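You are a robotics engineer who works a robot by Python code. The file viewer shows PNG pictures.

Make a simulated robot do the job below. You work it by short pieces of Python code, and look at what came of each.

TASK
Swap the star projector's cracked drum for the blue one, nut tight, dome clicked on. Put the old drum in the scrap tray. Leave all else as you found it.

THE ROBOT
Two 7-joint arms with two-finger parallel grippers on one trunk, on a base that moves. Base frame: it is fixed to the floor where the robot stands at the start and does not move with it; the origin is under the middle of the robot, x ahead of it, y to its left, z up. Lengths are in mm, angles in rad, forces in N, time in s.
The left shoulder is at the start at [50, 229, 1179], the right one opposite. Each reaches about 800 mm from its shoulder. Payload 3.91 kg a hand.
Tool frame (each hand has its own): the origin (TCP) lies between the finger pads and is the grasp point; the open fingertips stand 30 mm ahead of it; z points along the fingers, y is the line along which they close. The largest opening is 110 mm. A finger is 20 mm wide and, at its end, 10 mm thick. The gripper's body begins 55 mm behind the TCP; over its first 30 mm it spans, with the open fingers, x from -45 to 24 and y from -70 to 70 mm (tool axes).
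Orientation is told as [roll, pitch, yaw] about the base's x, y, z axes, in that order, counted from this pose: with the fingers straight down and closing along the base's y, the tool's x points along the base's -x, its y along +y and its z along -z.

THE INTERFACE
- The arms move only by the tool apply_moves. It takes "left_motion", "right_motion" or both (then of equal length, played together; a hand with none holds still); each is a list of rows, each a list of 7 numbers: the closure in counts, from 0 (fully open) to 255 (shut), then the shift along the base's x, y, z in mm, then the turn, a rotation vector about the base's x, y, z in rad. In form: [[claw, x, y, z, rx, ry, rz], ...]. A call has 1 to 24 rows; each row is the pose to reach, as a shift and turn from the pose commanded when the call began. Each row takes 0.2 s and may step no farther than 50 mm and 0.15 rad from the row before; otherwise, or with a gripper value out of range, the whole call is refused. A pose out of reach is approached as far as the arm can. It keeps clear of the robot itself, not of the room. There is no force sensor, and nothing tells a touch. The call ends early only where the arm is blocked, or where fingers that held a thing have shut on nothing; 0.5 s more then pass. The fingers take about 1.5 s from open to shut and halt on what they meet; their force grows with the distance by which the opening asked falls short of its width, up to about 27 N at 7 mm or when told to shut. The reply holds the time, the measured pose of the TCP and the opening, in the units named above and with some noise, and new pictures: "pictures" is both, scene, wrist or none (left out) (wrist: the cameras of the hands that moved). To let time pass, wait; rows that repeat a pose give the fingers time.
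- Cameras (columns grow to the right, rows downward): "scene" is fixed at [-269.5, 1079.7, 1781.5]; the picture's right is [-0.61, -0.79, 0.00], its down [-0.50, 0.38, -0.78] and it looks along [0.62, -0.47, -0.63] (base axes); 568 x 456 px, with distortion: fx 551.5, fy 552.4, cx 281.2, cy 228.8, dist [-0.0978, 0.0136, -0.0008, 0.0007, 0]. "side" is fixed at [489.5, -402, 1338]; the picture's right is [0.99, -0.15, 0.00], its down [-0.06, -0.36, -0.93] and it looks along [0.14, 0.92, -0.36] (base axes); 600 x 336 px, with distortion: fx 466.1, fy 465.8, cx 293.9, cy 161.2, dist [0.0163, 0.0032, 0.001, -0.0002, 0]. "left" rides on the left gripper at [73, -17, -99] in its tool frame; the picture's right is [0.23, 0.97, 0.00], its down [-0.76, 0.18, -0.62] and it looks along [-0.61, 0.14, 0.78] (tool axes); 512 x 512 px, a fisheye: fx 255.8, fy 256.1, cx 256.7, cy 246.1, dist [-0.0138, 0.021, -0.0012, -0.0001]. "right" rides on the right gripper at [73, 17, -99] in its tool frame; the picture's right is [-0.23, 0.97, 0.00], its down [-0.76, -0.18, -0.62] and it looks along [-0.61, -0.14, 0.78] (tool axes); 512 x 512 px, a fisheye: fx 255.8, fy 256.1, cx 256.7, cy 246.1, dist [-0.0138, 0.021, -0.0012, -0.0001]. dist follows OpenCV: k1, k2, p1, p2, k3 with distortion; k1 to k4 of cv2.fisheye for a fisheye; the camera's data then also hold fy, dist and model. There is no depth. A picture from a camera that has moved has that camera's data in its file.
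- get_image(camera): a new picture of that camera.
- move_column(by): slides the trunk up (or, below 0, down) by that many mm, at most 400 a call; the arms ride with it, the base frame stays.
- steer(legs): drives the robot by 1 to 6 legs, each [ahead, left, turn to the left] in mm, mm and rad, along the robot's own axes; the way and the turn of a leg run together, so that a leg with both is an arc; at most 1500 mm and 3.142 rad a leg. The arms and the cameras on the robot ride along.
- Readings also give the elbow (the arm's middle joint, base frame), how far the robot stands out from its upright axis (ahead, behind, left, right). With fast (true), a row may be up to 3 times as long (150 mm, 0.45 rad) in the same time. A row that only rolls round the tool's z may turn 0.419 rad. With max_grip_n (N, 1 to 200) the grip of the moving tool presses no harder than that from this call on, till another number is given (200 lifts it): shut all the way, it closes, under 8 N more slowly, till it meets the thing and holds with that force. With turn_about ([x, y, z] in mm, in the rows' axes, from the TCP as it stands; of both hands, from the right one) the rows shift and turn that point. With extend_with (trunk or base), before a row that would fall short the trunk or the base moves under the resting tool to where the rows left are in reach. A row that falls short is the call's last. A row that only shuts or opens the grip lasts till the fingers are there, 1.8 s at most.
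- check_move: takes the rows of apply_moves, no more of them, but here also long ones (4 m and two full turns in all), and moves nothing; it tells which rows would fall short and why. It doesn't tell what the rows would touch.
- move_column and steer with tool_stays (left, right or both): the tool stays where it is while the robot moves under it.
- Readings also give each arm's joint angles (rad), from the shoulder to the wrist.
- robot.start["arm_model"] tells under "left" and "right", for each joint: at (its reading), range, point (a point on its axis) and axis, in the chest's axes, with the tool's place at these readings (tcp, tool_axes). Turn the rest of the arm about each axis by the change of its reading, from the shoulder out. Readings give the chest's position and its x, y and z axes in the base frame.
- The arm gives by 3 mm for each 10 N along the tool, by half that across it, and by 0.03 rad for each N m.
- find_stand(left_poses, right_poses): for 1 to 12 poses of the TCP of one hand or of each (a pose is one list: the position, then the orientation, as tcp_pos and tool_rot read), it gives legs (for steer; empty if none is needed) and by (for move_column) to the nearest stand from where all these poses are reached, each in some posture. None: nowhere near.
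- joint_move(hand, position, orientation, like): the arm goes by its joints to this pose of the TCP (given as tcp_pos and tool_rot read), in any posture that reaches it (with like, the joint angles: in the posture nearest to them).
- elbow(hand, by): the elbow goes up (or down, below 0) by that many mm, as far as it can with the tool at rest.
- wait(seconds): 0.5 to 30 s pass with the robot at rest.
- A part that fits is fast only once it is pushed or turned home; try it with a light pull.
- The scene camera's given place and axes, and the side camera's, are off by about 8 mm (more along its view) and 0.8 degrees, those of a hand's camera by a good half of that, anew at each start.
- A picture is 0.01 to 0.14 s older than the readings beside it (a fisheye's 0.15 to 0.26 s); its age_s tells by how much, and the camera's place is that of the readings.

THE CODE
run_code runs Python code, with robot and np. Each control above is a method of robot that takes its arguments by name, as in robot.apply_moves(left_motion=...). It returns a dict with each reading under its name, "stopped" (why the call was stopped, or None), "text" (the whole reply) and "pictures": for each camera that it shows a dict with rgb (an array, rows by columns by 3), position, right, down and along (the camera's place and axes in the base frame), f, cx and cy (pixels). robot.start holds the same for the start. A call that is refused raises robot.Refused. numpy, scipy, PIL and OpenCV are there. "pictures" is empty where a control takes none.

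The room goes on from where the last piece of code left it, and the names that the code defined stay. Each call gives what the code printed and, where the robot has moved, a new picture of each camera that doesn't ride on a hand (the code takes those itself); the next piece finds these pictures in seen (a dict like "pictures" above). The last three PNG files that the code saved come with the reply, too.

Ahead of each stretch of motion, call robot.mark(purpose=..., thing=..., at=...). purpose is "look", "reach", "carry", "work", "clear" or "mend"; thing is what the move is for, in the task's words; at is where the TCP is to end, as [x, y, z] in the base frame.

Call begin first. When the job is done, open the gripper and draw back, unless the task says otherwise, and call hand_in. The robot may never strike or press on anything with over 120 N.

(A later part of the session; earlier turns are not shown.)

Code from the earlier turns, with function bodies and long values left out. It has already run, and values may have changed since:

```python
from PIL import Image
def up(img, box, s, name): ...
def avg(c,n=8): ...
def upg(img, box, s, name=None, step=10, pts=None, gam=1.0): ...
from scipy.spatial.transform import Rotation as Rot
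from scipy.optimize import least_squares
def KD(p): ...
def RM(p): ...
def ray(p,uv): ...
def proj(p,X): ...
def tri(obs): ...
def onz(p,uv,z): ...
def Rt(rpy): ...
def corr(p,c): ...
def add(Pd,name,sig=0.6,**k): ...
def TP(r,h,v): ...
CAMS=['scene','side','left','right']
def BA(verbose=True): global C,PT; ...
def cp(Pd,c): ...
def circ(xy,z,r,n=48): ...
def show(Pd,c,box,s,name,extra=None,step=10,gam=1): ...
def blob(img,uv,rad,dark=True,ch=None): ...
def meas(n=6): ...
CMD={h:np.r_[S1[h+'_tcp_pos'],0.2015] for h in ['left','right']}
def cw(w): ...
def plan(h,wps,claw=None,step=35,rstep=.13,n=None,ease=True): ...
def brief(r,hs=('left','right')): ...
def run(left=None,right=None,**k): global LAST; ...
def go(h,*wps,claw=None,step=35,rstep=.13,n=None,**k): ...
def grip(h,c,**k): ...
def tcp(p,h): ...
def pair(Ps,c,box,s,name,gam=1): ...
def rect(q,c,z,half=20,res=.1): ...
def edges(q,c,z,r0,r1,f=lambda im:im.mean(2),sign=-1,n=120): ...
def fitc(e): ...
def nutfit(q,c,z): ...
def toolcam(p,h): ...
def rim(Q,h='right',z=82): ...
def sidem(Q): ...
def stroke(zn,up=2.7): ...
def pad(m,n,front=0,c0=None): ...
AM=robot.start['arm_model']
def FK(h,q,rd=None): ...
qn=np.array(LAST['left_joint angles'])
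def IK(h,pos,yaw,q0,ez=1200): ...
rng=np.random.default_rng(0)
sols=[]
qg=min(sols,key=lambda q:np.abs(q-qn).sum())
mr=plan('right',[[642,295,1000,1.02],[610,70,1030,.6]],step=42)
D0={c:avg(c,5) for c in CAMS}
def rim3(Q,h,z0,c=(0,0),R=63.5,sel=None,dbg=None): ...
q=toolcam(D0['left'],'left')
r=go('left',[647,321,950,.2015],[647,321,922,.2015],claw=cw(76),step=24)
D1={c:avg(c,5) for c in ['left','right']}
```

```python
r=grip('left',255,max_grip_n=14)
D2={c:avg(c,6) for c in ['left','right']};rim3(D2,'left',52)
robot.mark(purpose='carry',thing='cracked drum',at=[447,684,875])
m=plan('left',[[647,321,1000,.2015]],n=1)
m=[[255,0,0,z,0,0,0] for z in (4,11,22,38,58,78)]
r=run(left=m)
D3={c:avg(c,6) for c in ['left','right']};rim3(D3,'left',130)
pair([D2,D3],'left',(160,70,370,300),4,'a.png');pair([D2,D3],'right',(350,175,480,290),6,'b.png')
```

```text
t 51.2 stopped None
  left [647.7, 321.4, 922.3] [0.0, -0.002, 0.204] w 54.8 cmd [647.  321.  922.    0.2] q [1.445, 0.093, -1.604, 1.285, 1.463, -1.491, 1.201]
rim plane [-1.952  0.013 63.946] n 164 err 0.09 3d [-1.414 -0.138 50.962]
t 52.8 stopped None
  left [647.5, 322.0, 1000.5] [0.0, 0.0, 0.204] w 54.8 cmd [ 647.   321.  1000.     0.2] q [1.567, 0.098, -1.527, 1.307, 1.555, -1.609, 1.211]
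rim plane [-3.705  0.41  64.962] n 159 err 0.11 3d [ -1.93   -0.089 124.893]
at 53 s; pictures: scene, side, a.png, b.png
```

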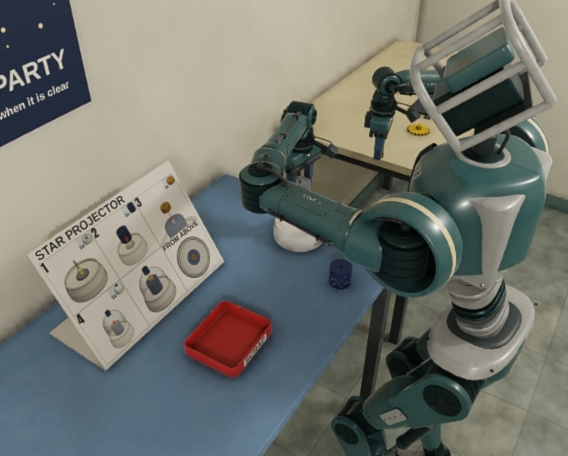

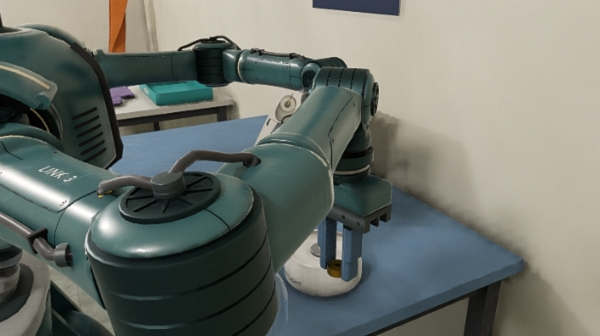

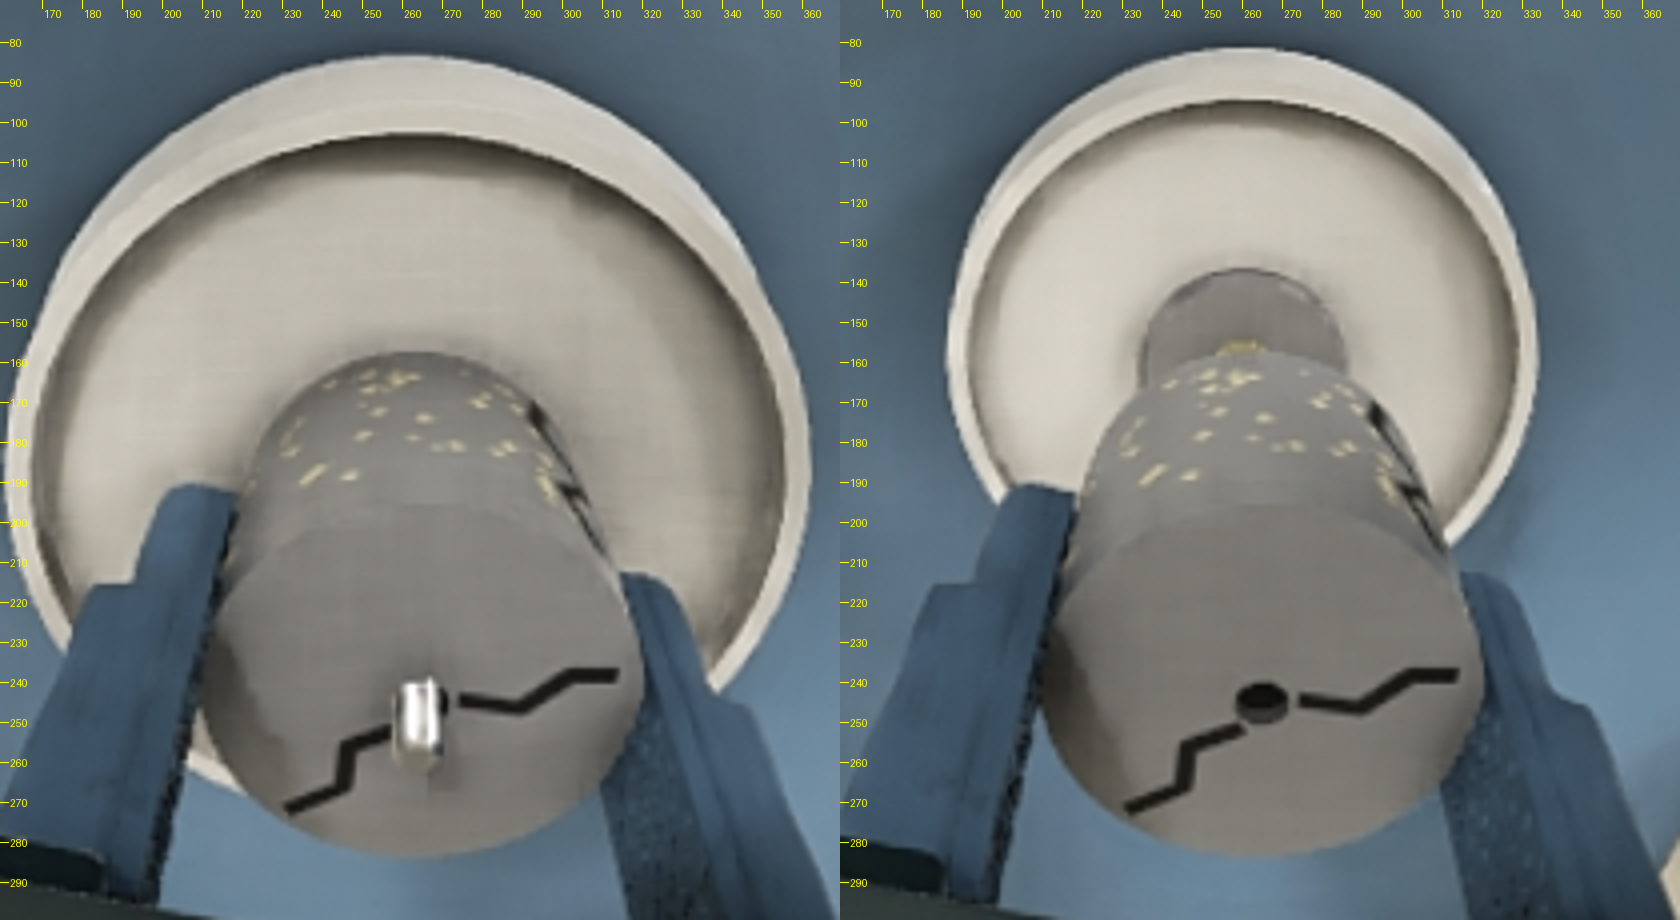

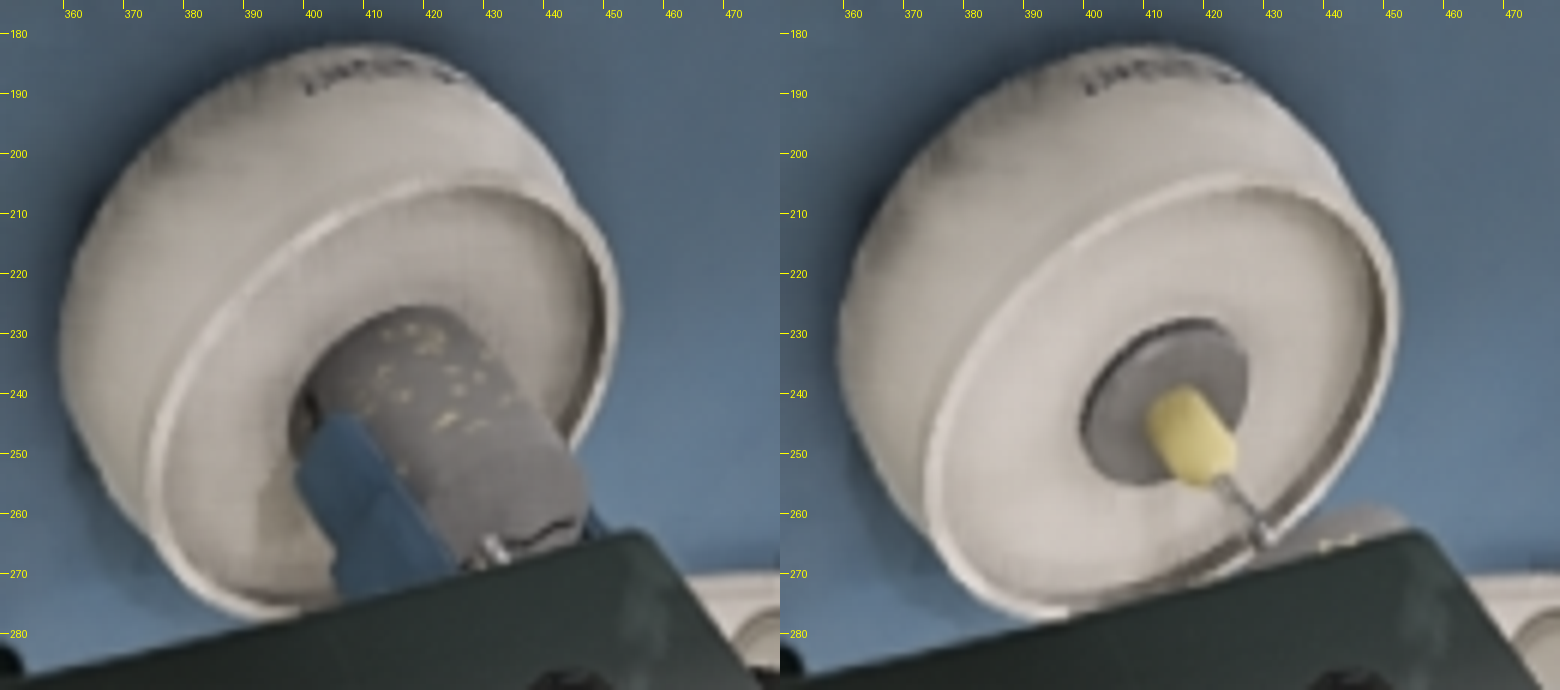

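```python
TR=np.array([447,684.])
m=plan('left',[[620,370,1003,.2015],[470,642,950,.2015],[450,679,925,.2015],[*TR,890,.2015]],step=42)
for dz in (-10,-15,-18): m.append(m[len(m)-1][:3]+[890+dz-CMD['left'][2]]+[0,0,0])
print(len(m),robot.check_move(left_motion=m)['text'])
r=run(left=m)
D4={c:avg(c,4) for c in CAMS};print(tcp(D4['left'],'left'))
pair([D3,D4],'left',(130,50,400,320),3,'a.png');upg(D4['scene']['rgb'],(175,270,285,390),7,'b.png')
```

```text
14 every row is in reach
t 55.9 stopped None
  left [447.9, 683.9, 875.6] [0.003, 0.0, 0.202] w 54.8 cmd [447.  684.  872.    0.2] q [1.3, 1.367, -1.655, 2.019, 1.365, -1.285, 0.686]
(array([446.856, 683.627, 877.694]), array([ 0.001, -0.002,  0.202]))
at 56 s; pictures: scene, side, a.png, b.png
```

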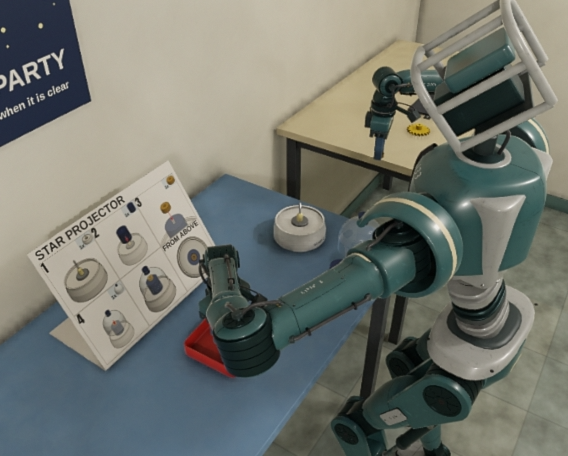

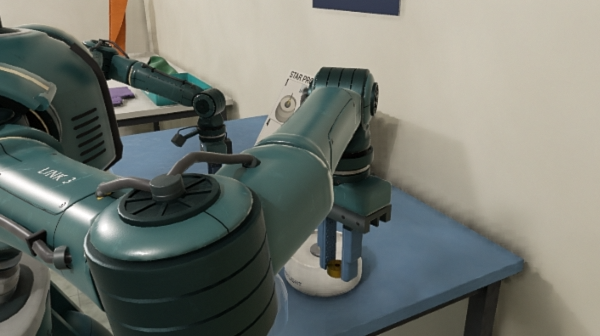

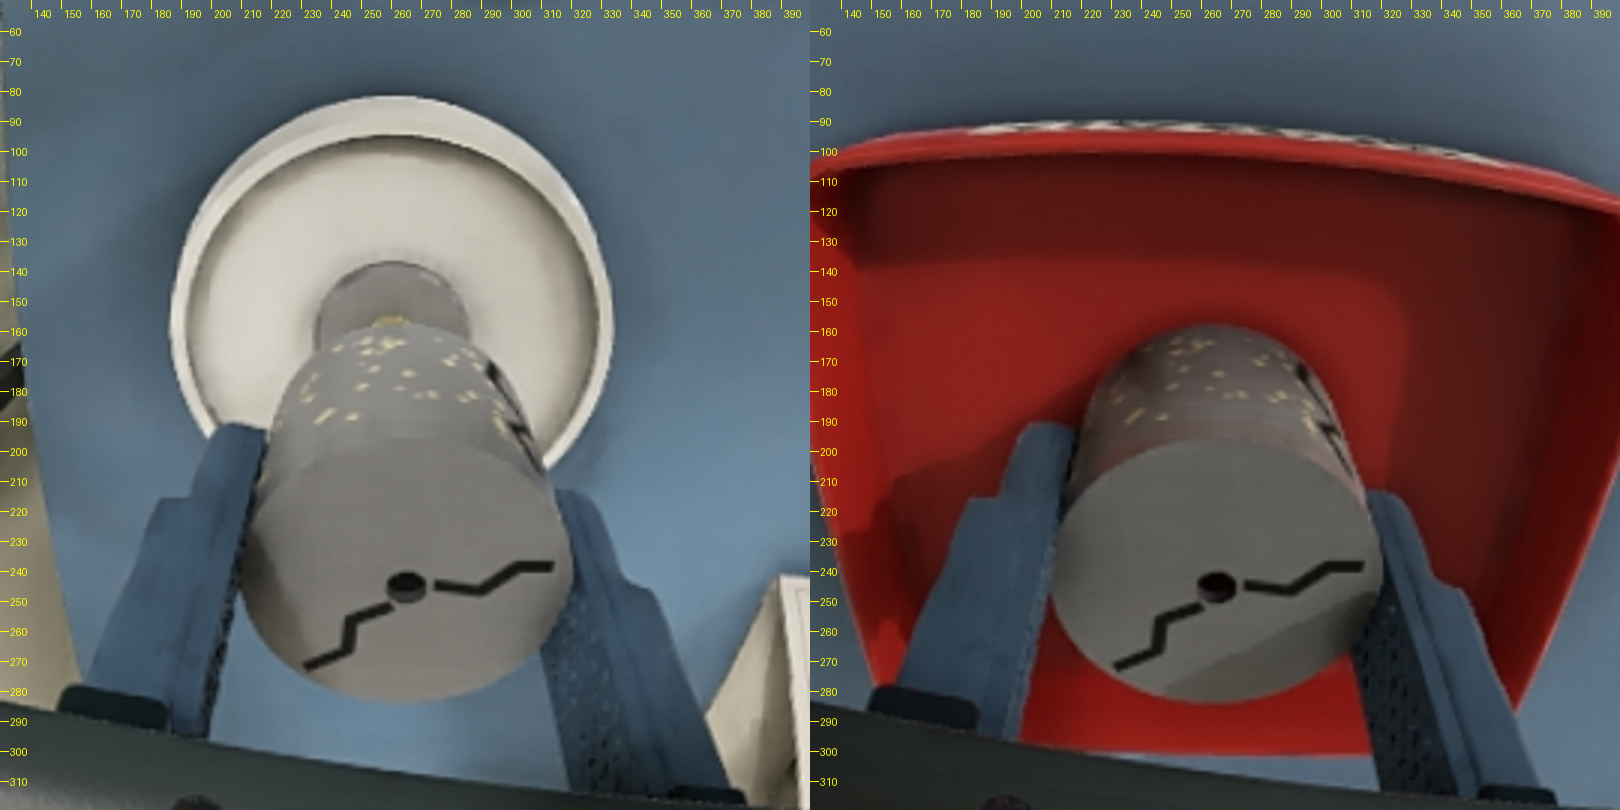

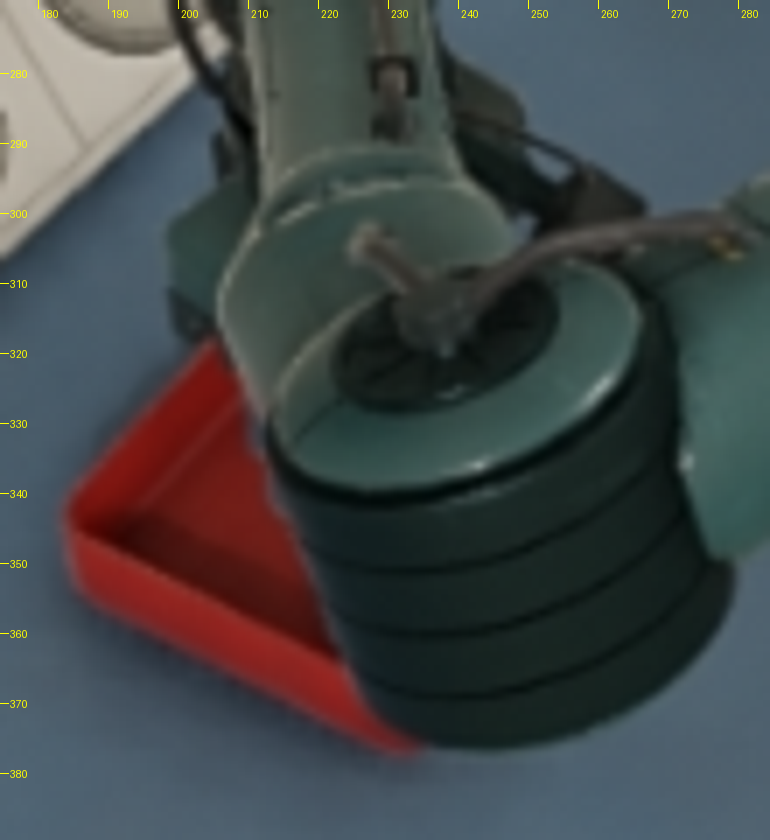

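```python
robot.mark(purpose='clear',thing='cracked drum',at=[*TR,925])
run(left=[[cw(76),0,0,3,0,0,0]])
BD=PT['drum'][:2].copy()
robot.mark(purpose='reach',thing='blue drum',at=[*BD,870])
m=plan('left',[[*TR,918,.2015],[447,660,940,.2015],[BD[0],BD[1]+25,935,.2015],[*BD,912,.2015]],step=40)
print(len(m),robot.check_move(left_motion=m)['text'])
r=run(left=m)
D5={c:avg(c,5) for c in CAMS};print(tcp(D5['left'],'left'))
show(D5,'left',(0,40,512,330),3,'a.png',step=20)
for n,D,z in (('old',D4,1),('blue',D5,43)):
    q=toolcam(D['left'],'left')
    print(n,'top',fitc(edges(q,(-1,0),z,25,30.5,sign=0)),'hole',fitc(edges(q,(-1,0),z,1,5.5,sign=1)))
```

```text
t 56.7 stopped None
  left [447.3, 684.3, 874.5] [0.003, -0.002, 0.202] w 75.9 cmd [447.  684.  875.    0.2] q [1.299, 1.365, -1.656, 2.021, 1.36, -1.281, 0.689]
10 every row is in reach
t 59.2 stopped None
  left [443.7, 354.6, 912.4] [0.004, -0.001, 0.204] w 75.9 cmd [442.98 355.27 912.     0.2 ] q [1.349, 0.419, -1.649, 2.178, 1.309, -1.553, 1.772]
(array([444.025, 354.02 , 913.432]), array([ 0.002, -0.001,  0.201]))
old top (array([ 0.986, -0.234, 27.304]), np.float64(0.11540892112943091)) hole (array([ 1.035, -0.252,  3.25 ]), np.float64(0.06410936014393931))
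blue top (array([ 1.038, -0.985, 27.207]), np.float64(0.8082271048130458)) hole (array([0.763, 0.289, 3.475]), np.float64(0.7532839011114085))
at 59 s; pictures: scene, side, a.png
```

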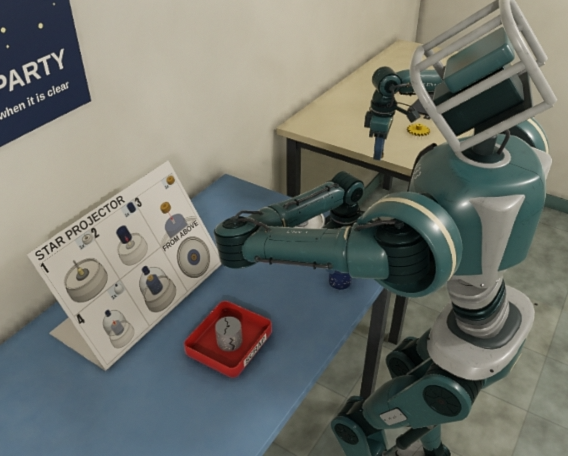

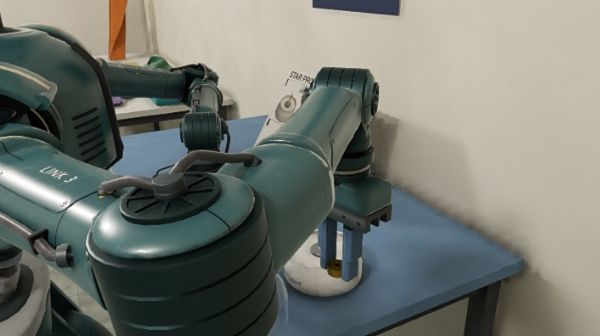

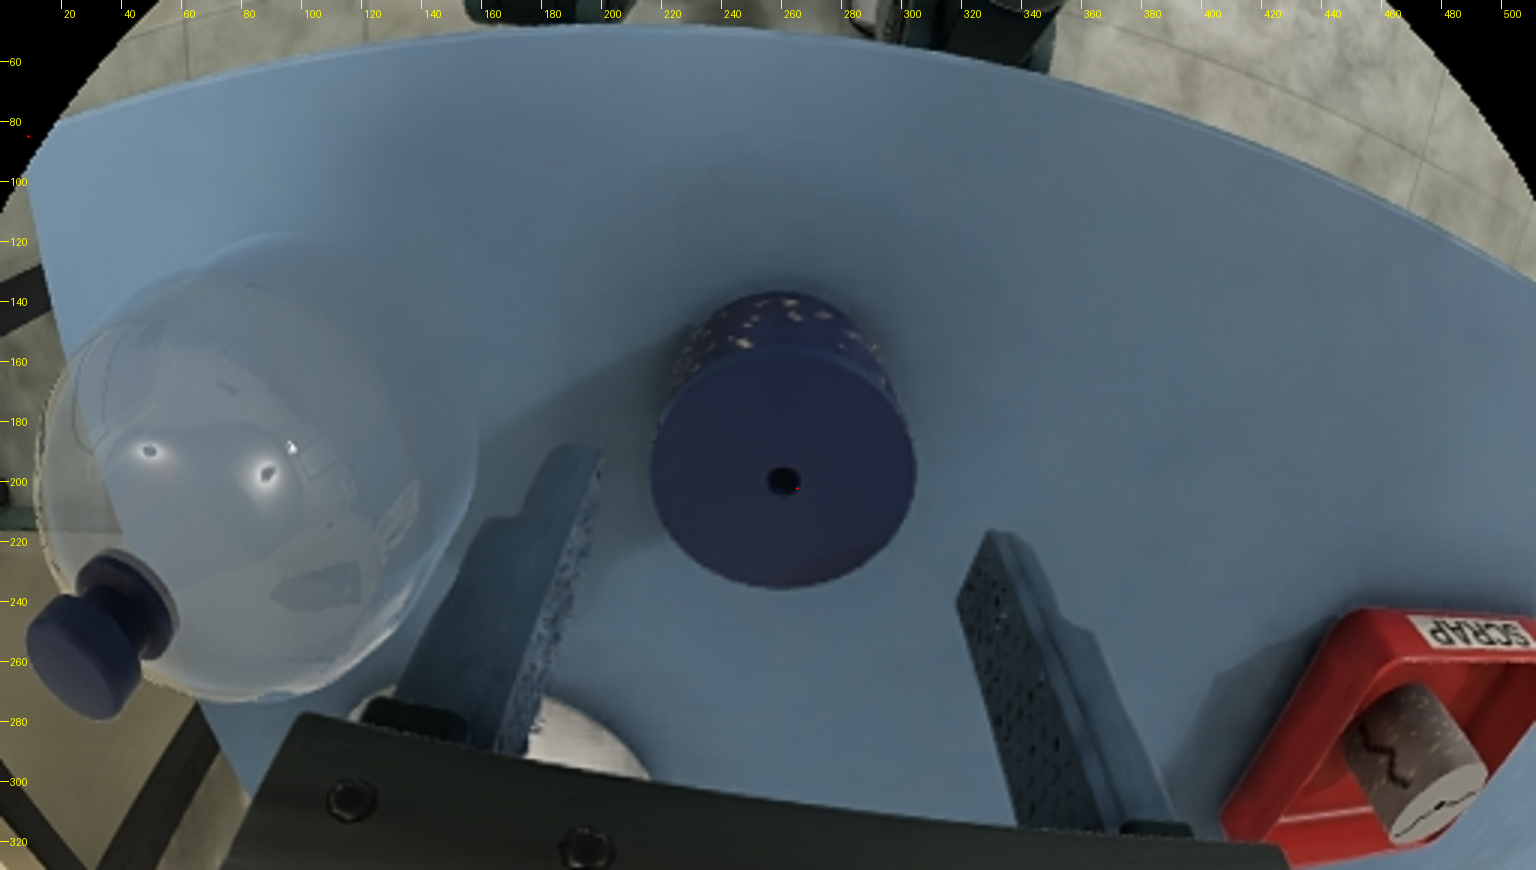

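```python
def drumfit(D,z,c,R=None,dbg=None):
    q=toolcam(D['left'],'left')
    e=edges(q,c,z,25,30.5,sign=0,n=180,f=lambda im:np.sqrt(im.mean(2)));x,_=fitc(e)
    k=abs(np.hypot(e[:,0]-x[0],e[:,1]-x[1])-x[2])<.4;x,err=fitc(e[k])
    h,eh=fitc(edges(q,x[:2],z,1.8,5,sign=1))
    P=None if R is None else q['position']+(np.r_[h[:2],z]-q['position'])*R/x[2]
    print('top',x,k.sum(),round(err,2),'hole',h,round(eh,2),'3d',P);return P
q=toolcam(D5['left'],'left');c=onz(q,(260.7,200),43);print(c)
drumfit(D5,43,c,27.5);drumfit(D4,1,(1,0),27.5);drumfit(D3,1,(1,0),27.5);drumfit(D2,1,(1,0),27.5);drumfit(D1,1,(1.5,0),27.5);drumfit(D0,90,(0,-1),27.5)
for D,z in ((D4,53),(D3,53),(D5,97)):
    q=toolcam(D['left'],'left');e=edges(q,(0,0),z,24,33,sign=0,n=120);e=e[(e[:,2]<.8)|(e[:,2]>5.2)];print(fitc(e),e[0])
```

```text
[ 3.324 -2.382 43.   ]
top [ 3.404 -2.503 27.434] 135 0.11 hole [ 3.323 -2.346  3.328] 0.12 3d [ 3.15  -2.299 43.336]
top [ 1.02  -0.254 27.291] 129 0.08 hole [ 1.118 -0.239  3.241] 0.08 3d [ 0.551 -0.074  1.749]
top [ 1.167 -0.236 27.201] 108 0.1 hole [ 1.087 -0.268  3.273] 0.08 3d [ 0.272 -0.032  2.077]
top [ 1.169 -0.278 27.198] 113 0.09 hole [ 0.201 -0.08   3.366] 0.36 3d [-0.632  0.161  2.087]
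top [ 2.41  -1.165 26.856] 119 0.1 hole [ 3.522 -1.209  3.191] 0.38 3d [ 1.804 -0.716  3.348]
top [ 0.166 -1.107 28.689] 97 0.13 hole [-0.849 -2.3    3.35 ] 0.25 3d [ 2.301 -3.106 82.254]
(array([ 5.649, -2.369, 22.521]), np.float64(0.6179616194852606)) [28.2    0.     0.     0.816]
(array([ 1.845, -0.639, 26.464]), np.float64(0.2518564506275105)) [28.25   0.     0.     1.295]
(array([ 4.381, -3.195, 25.776]), np.float64(0.3660465125398442)) [30.    0.    0.    0.79]
at 59 s; pictures: none, as the robot has not moved
```

```python
BG=BD+[-2.45,-2.65]
m=plan('left',[[*BG,890,.2015],[*BG,870.6,.2015]],step=15)
r=run(left=m);r=grip('left',255,max_grip_n=14)
D6={c:avg(c,5) for c in ['left']};drumfit(D6,1,(1,0),27.5)
assert 52<r['left_width']<58
robot.mark(purpose='carry',thing='blue drum',at=[647,321,922])
m=plan('left',[[*BG,900,.2015],[470,356,960,.2015],[530,350,1003,.2015],[620,326,1008,.2015],[647,321,1000,.2015]],step=36)
r=run(left=m)
D7={c:avg(c,6) for c in ['left','right']};drumfit(D7,1,(1,0),27.5);rim3(D7,'left',126);rim3(D3,'left',126)
pair([D3,D7],'left',(160,70,370,300),4,'a.png',gam=.7)
```

```text
t 60.2 stopped None
  left [440.5, 353.8, 870.6] [0.002, -0.003, 0.203] w 75.9 cmd [440.53 352.62 870.6    0.2 ] q [1.288, 0.412, -1.737, 2.142, 1.199, -1.485, 1.768]
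t 61.6 stopped None
  left [439.2, 352.5, 870.4] [0.002, -0.003, 0.203] w 54.1 cmd [440.53 352.62 870.6    0.2 ] q [1.286, 0.41, -1.737, 2.142, 1.199, -1.485, 1.77]
top [-0.368 -0.199 28.799] 87 0.11 hole [-1.881  0.118  3.376] 0.09 3d [ 1.593 -0.869 -3.413]
t 63.9 stopped None
  left [645.9, 321.3, 1001.9] [0.002, -0.003, 0.203] w 54.1 cmd [ 647.   321.  1000.     0.2] q [1.541, 0.096, -1.491, 1.311, 1.522, -1.641, 1.211]
top [-0.32  -0.129 28.851] 92 0.12 hole [-1.882  0.09   3.382] 0.11 3d [ 1.726 -0.933 -3.583]
rim plane [-2.714 -1.456 62.205] n 127 err 0.18 3d [ -4.334  -1.034 130.639]
rim plane [-2.441  0.061 63.904] n 170 err 0.11 3d [ -1.951  -0.077 124.591]
at 64 s; pictures: scene, side, a.png
```

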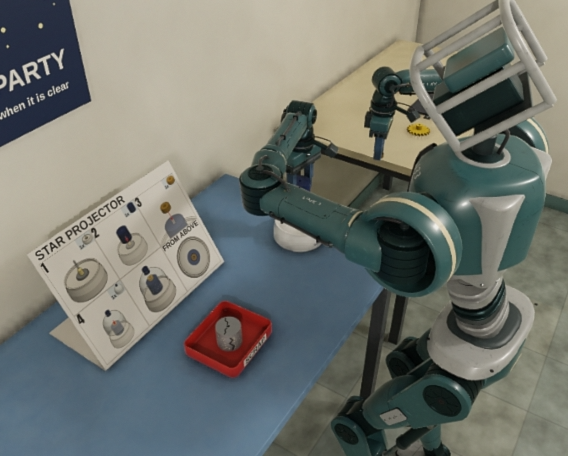

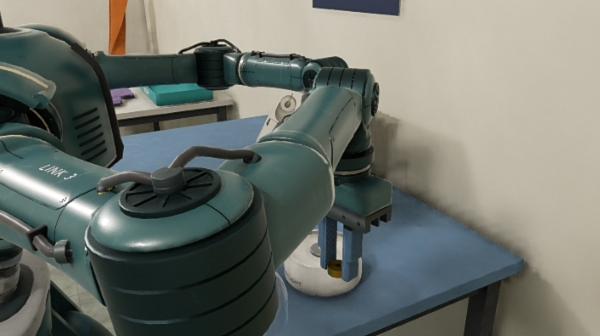

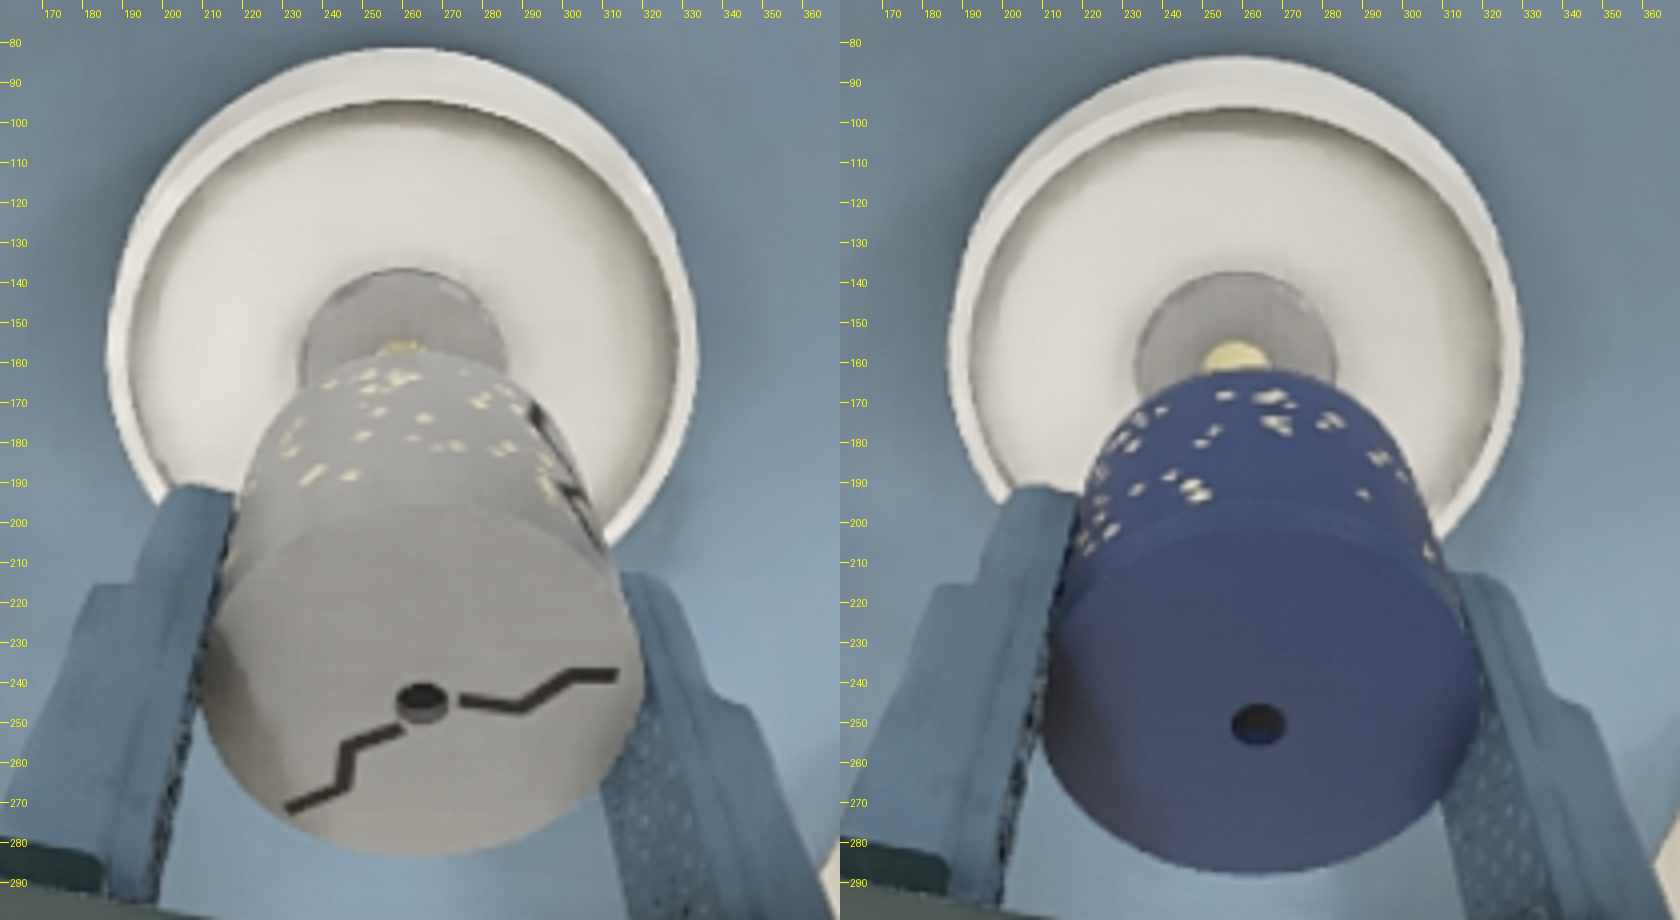

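```python
for i in range(3):
    p=robot.get_image(camera='left')['pictures']['left'];print(p['age_s'],tcp(p,'left'));rim3({'left':p},'left',129)
D8={c:avg(c,8) for c in ['left','right']}
rim3(D8,'left',129,dbg='a.png');rim3(D7,'left',129);rim3(D3,'left',126)
def drumfit2(D,z,c,R=27.3):
    q=toolcam(D['left'],'left')
    h,eh=fitc(edges(q,c,z,1.8,5,sign=1))
    e=edges(q,h[:2],z,25.8,28.8,sign=0,n=180,f=lambda im:np.sqrt(im.mean(2)))
    rr=np.hypot(e[:,0]-h[0],e[:,1]-h[1])
    far=abs(e[:,2]-3.0)<.8
    eb=edges(q,h[:2],z+52,23,31,sign=1,n=180);eb=eb[(eb[:,2]<.7)|(eb[:,2]>5.1)]
    xb=least_squares(lambda x:np.hypot(eb[:,0]-x[0],eb[:,1]-x[1])-R,[0,0],loss='cauchy',f_scale=.3).x
    print('hole',h,'far r',np.median(rr[far]).round(2),'bottom centre',xb)
drumfit2(D3,1,(1,0));drumfit2(D8,1,(-1.9,0))
```

```text
0.201 (array([ 646.736,  320.471, 1000.026]), array([ 0.002, -0.002,  0.202]))
rim plane [-3.365 -1.19  62.835] n 129 err 0.17 3d [ -4.195  -0.973 131.389]
0.201 (array([ 646.736,  320.471, 1000.026]), array([ 0.002, -0.002,  0.202]))
rim plane [-2.753 -1.004 62.609] n 126 err 0.19 3d [ -3.862  -0.709 132.215]
0.201 (array([ 646.736,  320.471, 1000.026]), array([ 0.002, -0.002,  0.202]))
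rim plane [-3.541 -1.239 62.905] n 139 err 0.17 3d [ -4.285  -1.045 131.136]
rim plane [-2.808 -1.018 62.637] n 131 err 0.2 3d [ -3.883  -0.733 132.113]
rim plane [-2.812 -1.03  62.639] n 135 err 0.2 3d [ -3.884  -0.745 132.105]
rim plane [-2.441  0.061 63.904] n 170 err 0.11 3d [ -1.951  -0.077 124.591]
hole [ 1.092 -0.269  3.275] far r 27.1 bottom centre [ 0.763 -0.306]
hole [-2.199  0.139  3.416] far r 27.55 bottom centre [-1.66 -0.01]
at 64 s; pictures: a.png
```

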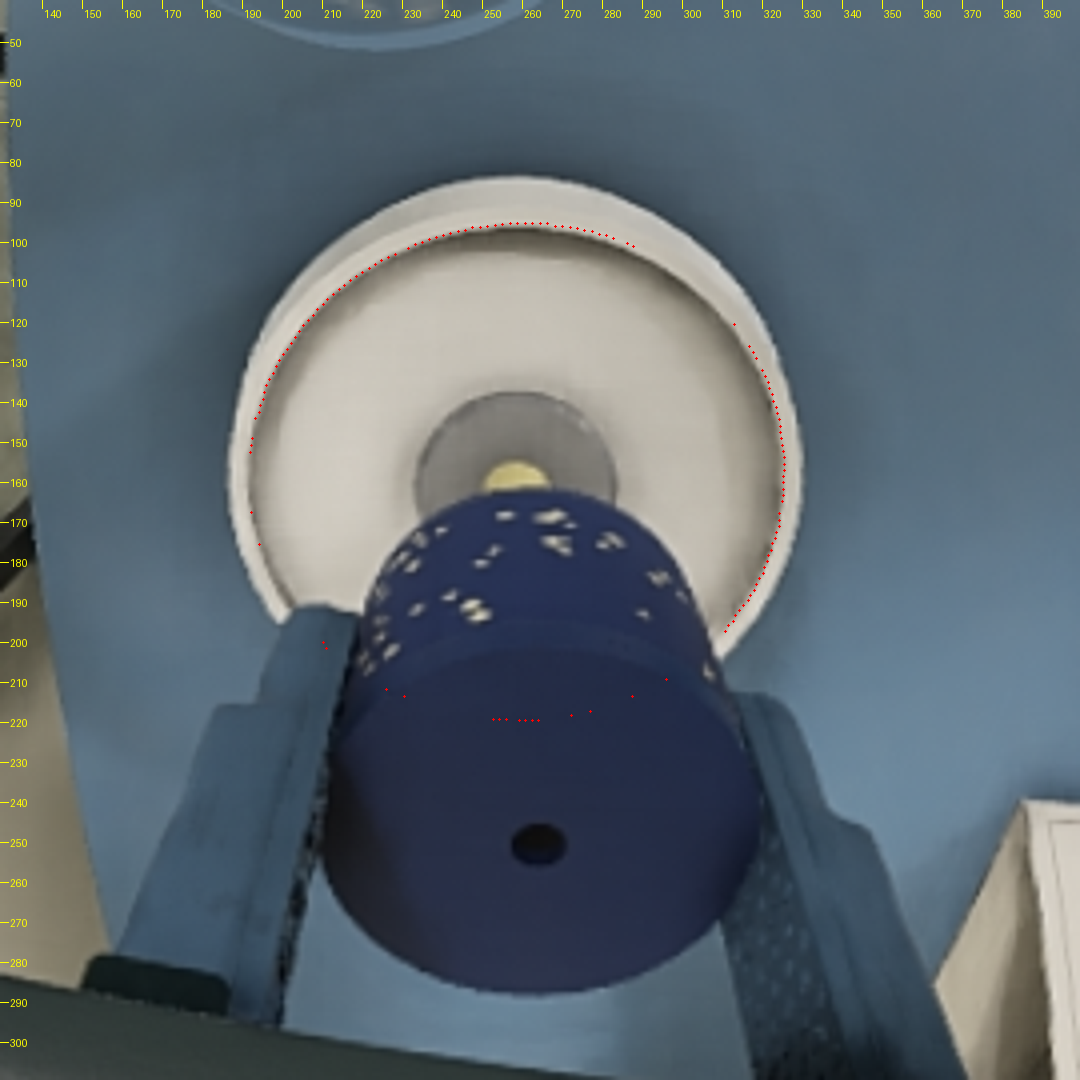

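```python
def rim3(Q,h,z0,c=(-2,0),R=63.5,dbg=None,pr=True):
    q=toolcam(Q[h],h);c=np.array(c,float)
    for it,w in enumerate((4,2.5,2)):
        e=edges(q,c,z0,R-w,R+w,sign=1,n=240)
        e=e[(e[:,2]<1.75)|(e[:,2]>4.4)] if h=='left' else e[(e[:,2]<1.9)|(e[:,2]>4.55)]
        x,_=fitc(e);k=abs(np.hypot(e[:,0]-x[0],e[:,1]-x[1])-x[2])<.5;x,err=fitc(e[k])
        if dbg and it==2: upg(Q[h]['rgb'],(130,40,400,310),4,dbg,pts=proj(q,np.c_[e[k,:2],np.full(k.sum(),z0)]),gam=.7)
        P=q['position']+(np.r_[x[:2],z0]-q['position'])*R/x[2];c=P[:2];z0=P[2]
    if pr: print('rim n',k.sum(),'err',round(err,2),'3d',P)
    return P
for D,z in ((D0,139),(D1,52),(D2,51),(D3,126),(D7,130)): rim3(D,'left',z)
DP=np.array([644.8,320.1]);d=DP-CMD['left'][:2]
m=[[255,float(d[0]),float(d[1]),z-1000.,0,0,0] for z in (984,966,950,941,937,936,936)]
r=run(left=m)
D9={c:avg(c,8) for c in ['left','right']};drumfit2(D9,1,(-1.9,0));rim3(D9,'left',65,dbg='a.png')
pair([D2,D9],'right',(350,175,480,290),6,'b.png')
```

```text
rim n 138 err 0.1 3d [ -2.35   -0.624 139.1  ]
rim n 133 err 0.1 3d [-1.409 -0.114 52.089]
rim n 138 err 0.1 3d [-1.423 -0.157 50.849]
rim n 133 err 0.11 3d [ -1.944  -0.065 124.508]
rim n 137 err 0.1 3d [ -4.581  -1.122 131.198]
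t 65.3 stopped None
  left [646.2, 319.5, 936.7] [0.002, -0.003, 0.203] w 54.1 cmd [644.8 320.1 936.    0.2] q [1.447, 0.093, -1.567, 1.299, 1.452, -1.531, 1.21]
hole [-2.196  0.137  3.418] far r 27.55 bottom centre [-1.622 -0.109]
rim n 137 err 0.1 3d [-3.51   0.523 65.241]
at 65 s; pictures: scene, side, a.png, b.png
```

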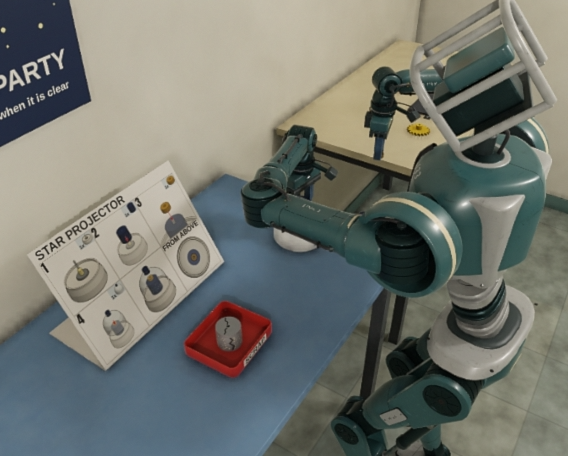

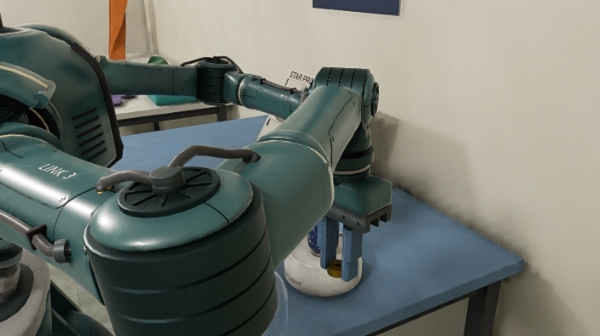

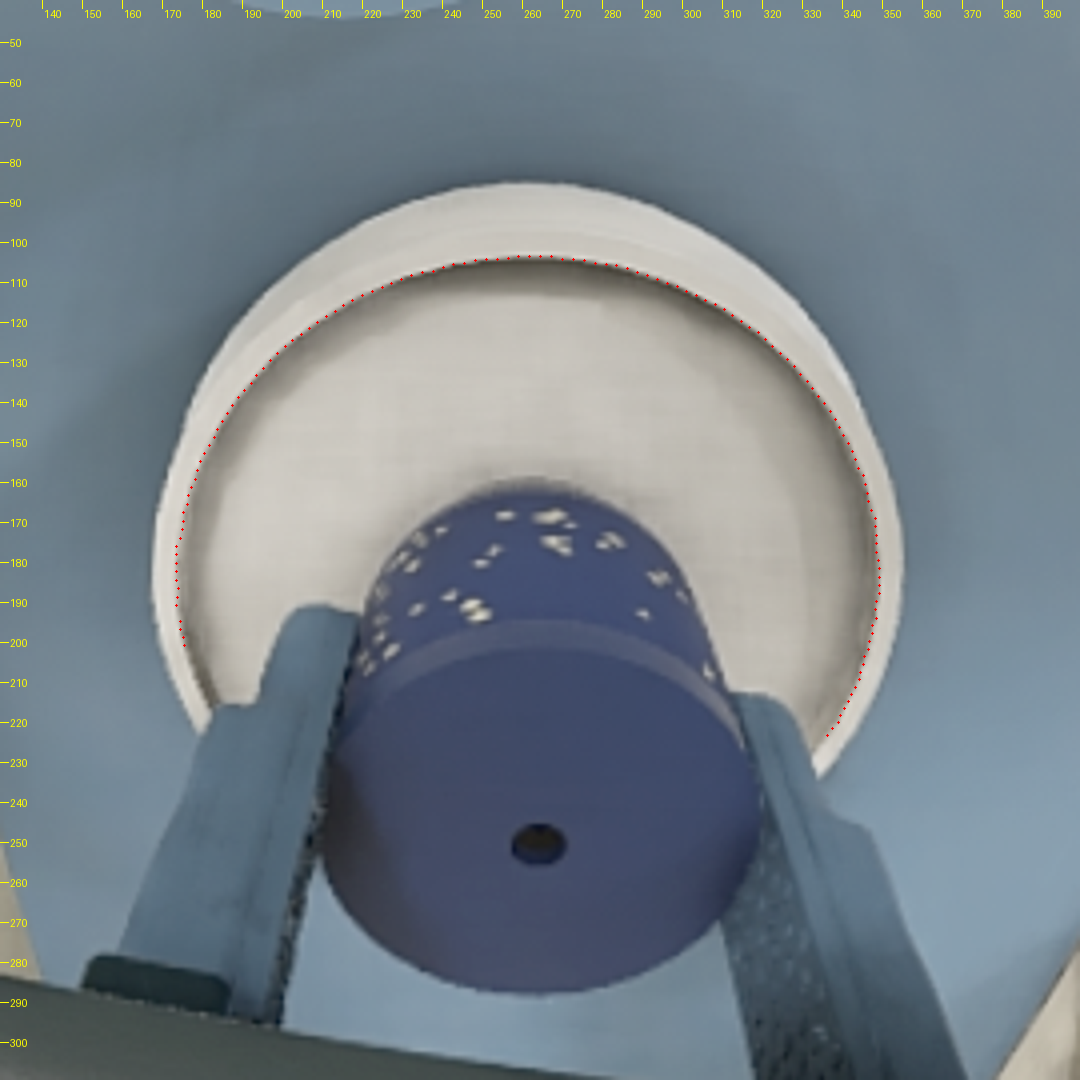

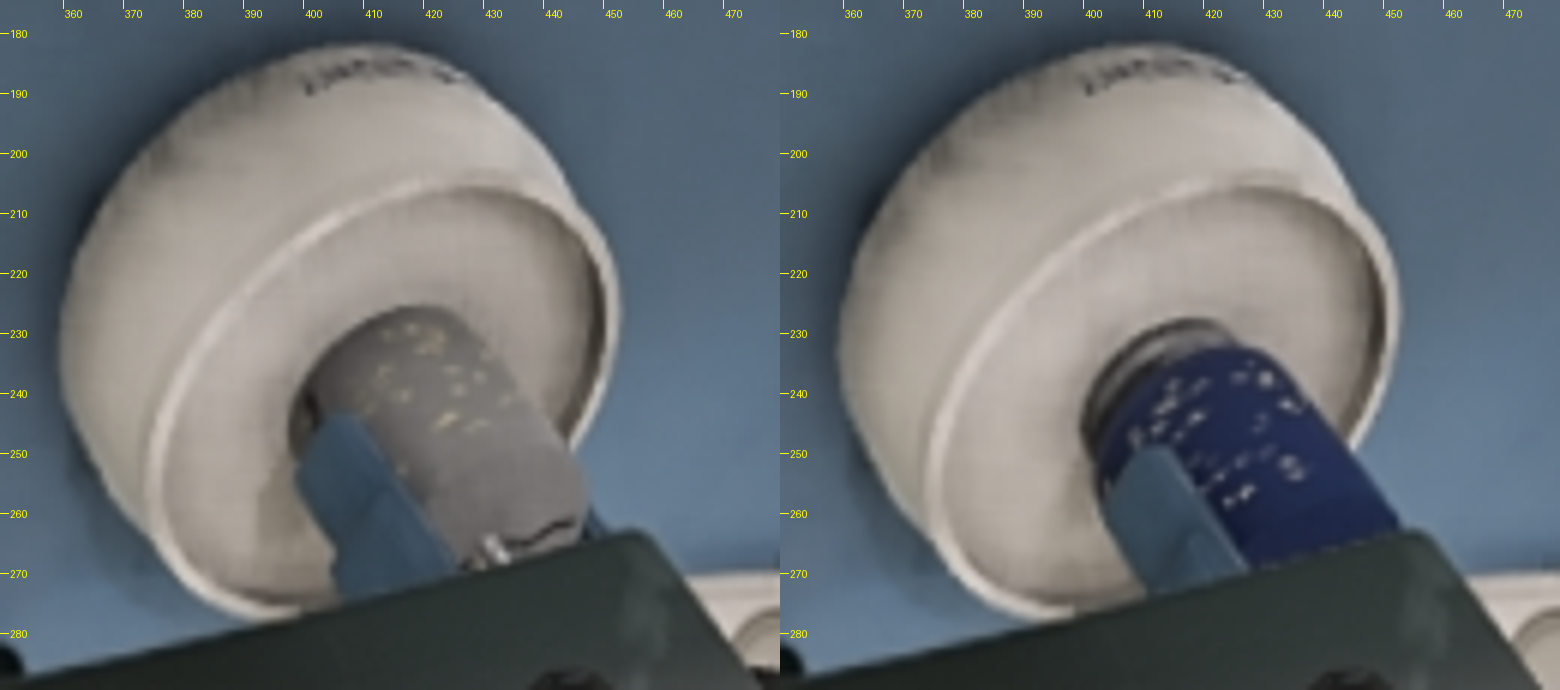

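```python
m=[[255,-.3,.1,z,0,0,0] for z in (-2.5,-4.5,-6,-7.3,-8)]
r=run(left=m)
D10={c:avg(c,6) for c in ['left','right']};drumfit2(D10,1,(-1.9,0));rim3(D10,'left',57)
pair([D2,D9,D10],'left',(240,225,290,275),10,'a.png',gam=.7)
```

```text
t 66.4 stopped None
  left [644.6, 319.0, 928.8] [0.002, -0.003, 0.203] w 54.1 cmd [644.5 320.2 928.    0.2] q [1.435, 0.094, -1.574, 1.299, 1.442, -1.52, 1.208]
hole [-1.385 -0.482  3.833] far r 28.25 bottom centre [-1.74  -0.082]
rim n 138 err 0.1 3d [-4.225 -0.017 57.275]
at 66 s; pictures: scene, side, a.png
```

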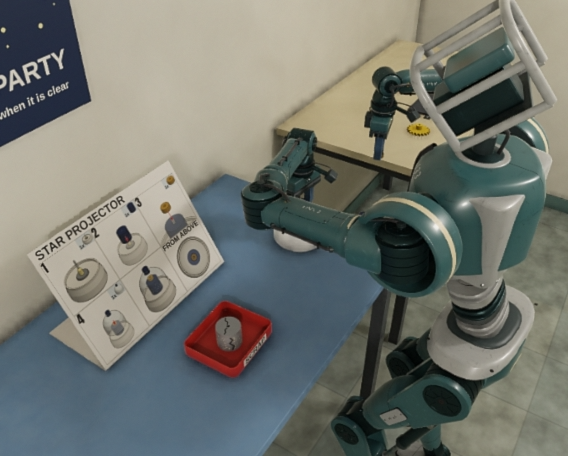

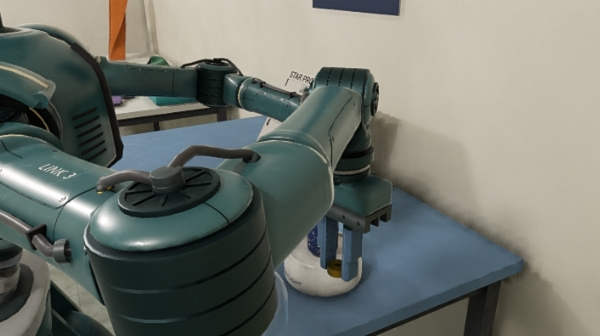

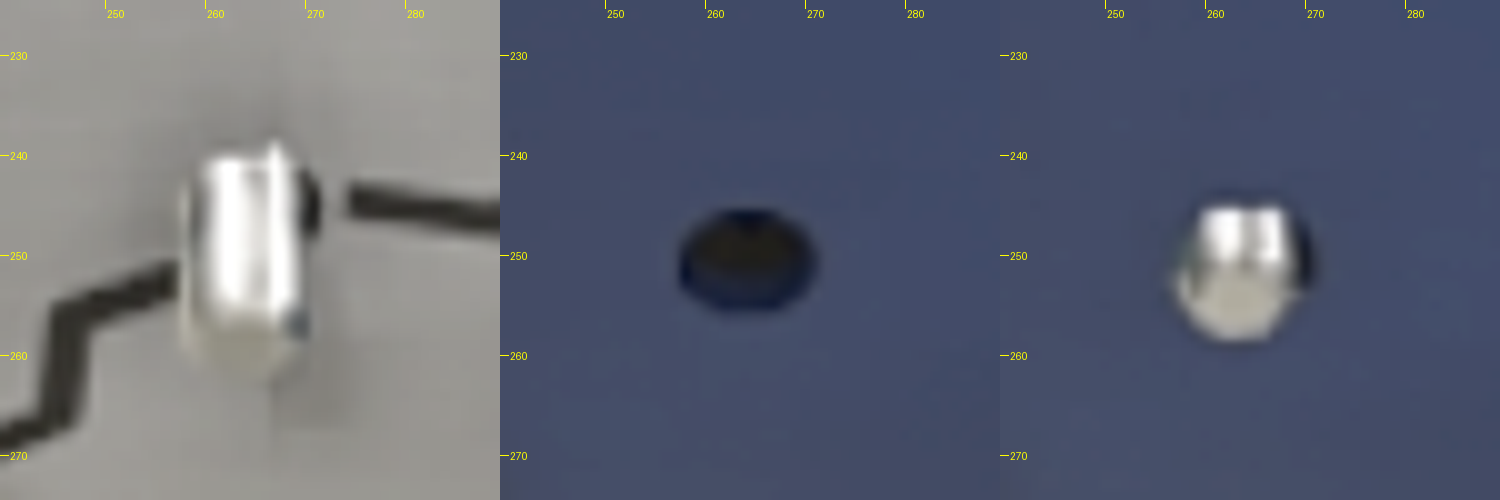

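```python
robot.mark(purpose='work',thing='blue drum',at=[644.5,320.2,919])
m=[[255,0,0,z,0,0,0] for z in (-3.5,-6.5,-8.8,-10.2)]
r=run(left=m)
D11={c:avg(c,6) for c in ['left','right']};rim3(D11,'left',50)
pair([D2,D10,D11],'left',(240,225,290,275),10,'a.png',gam=.7);pair([D2,D11],'right',(380,210,460,280),9,'b.png',gam=.7)
```

```text
t 67.4 stopped None
  left [644.9, 320.1, 920.8] [0.0, -0.001, 0.203] w 54.1 cmd [644.5 320.2 917.8   0.2] q [1.419, 0.093, -1.58, 1.29, 1.431, -1.508, 1.204]
rim n 137 err 0.1 3d [-4.252  0.063 48.653]
at 67 s; pictures: scene, side, a.png, b.png
```

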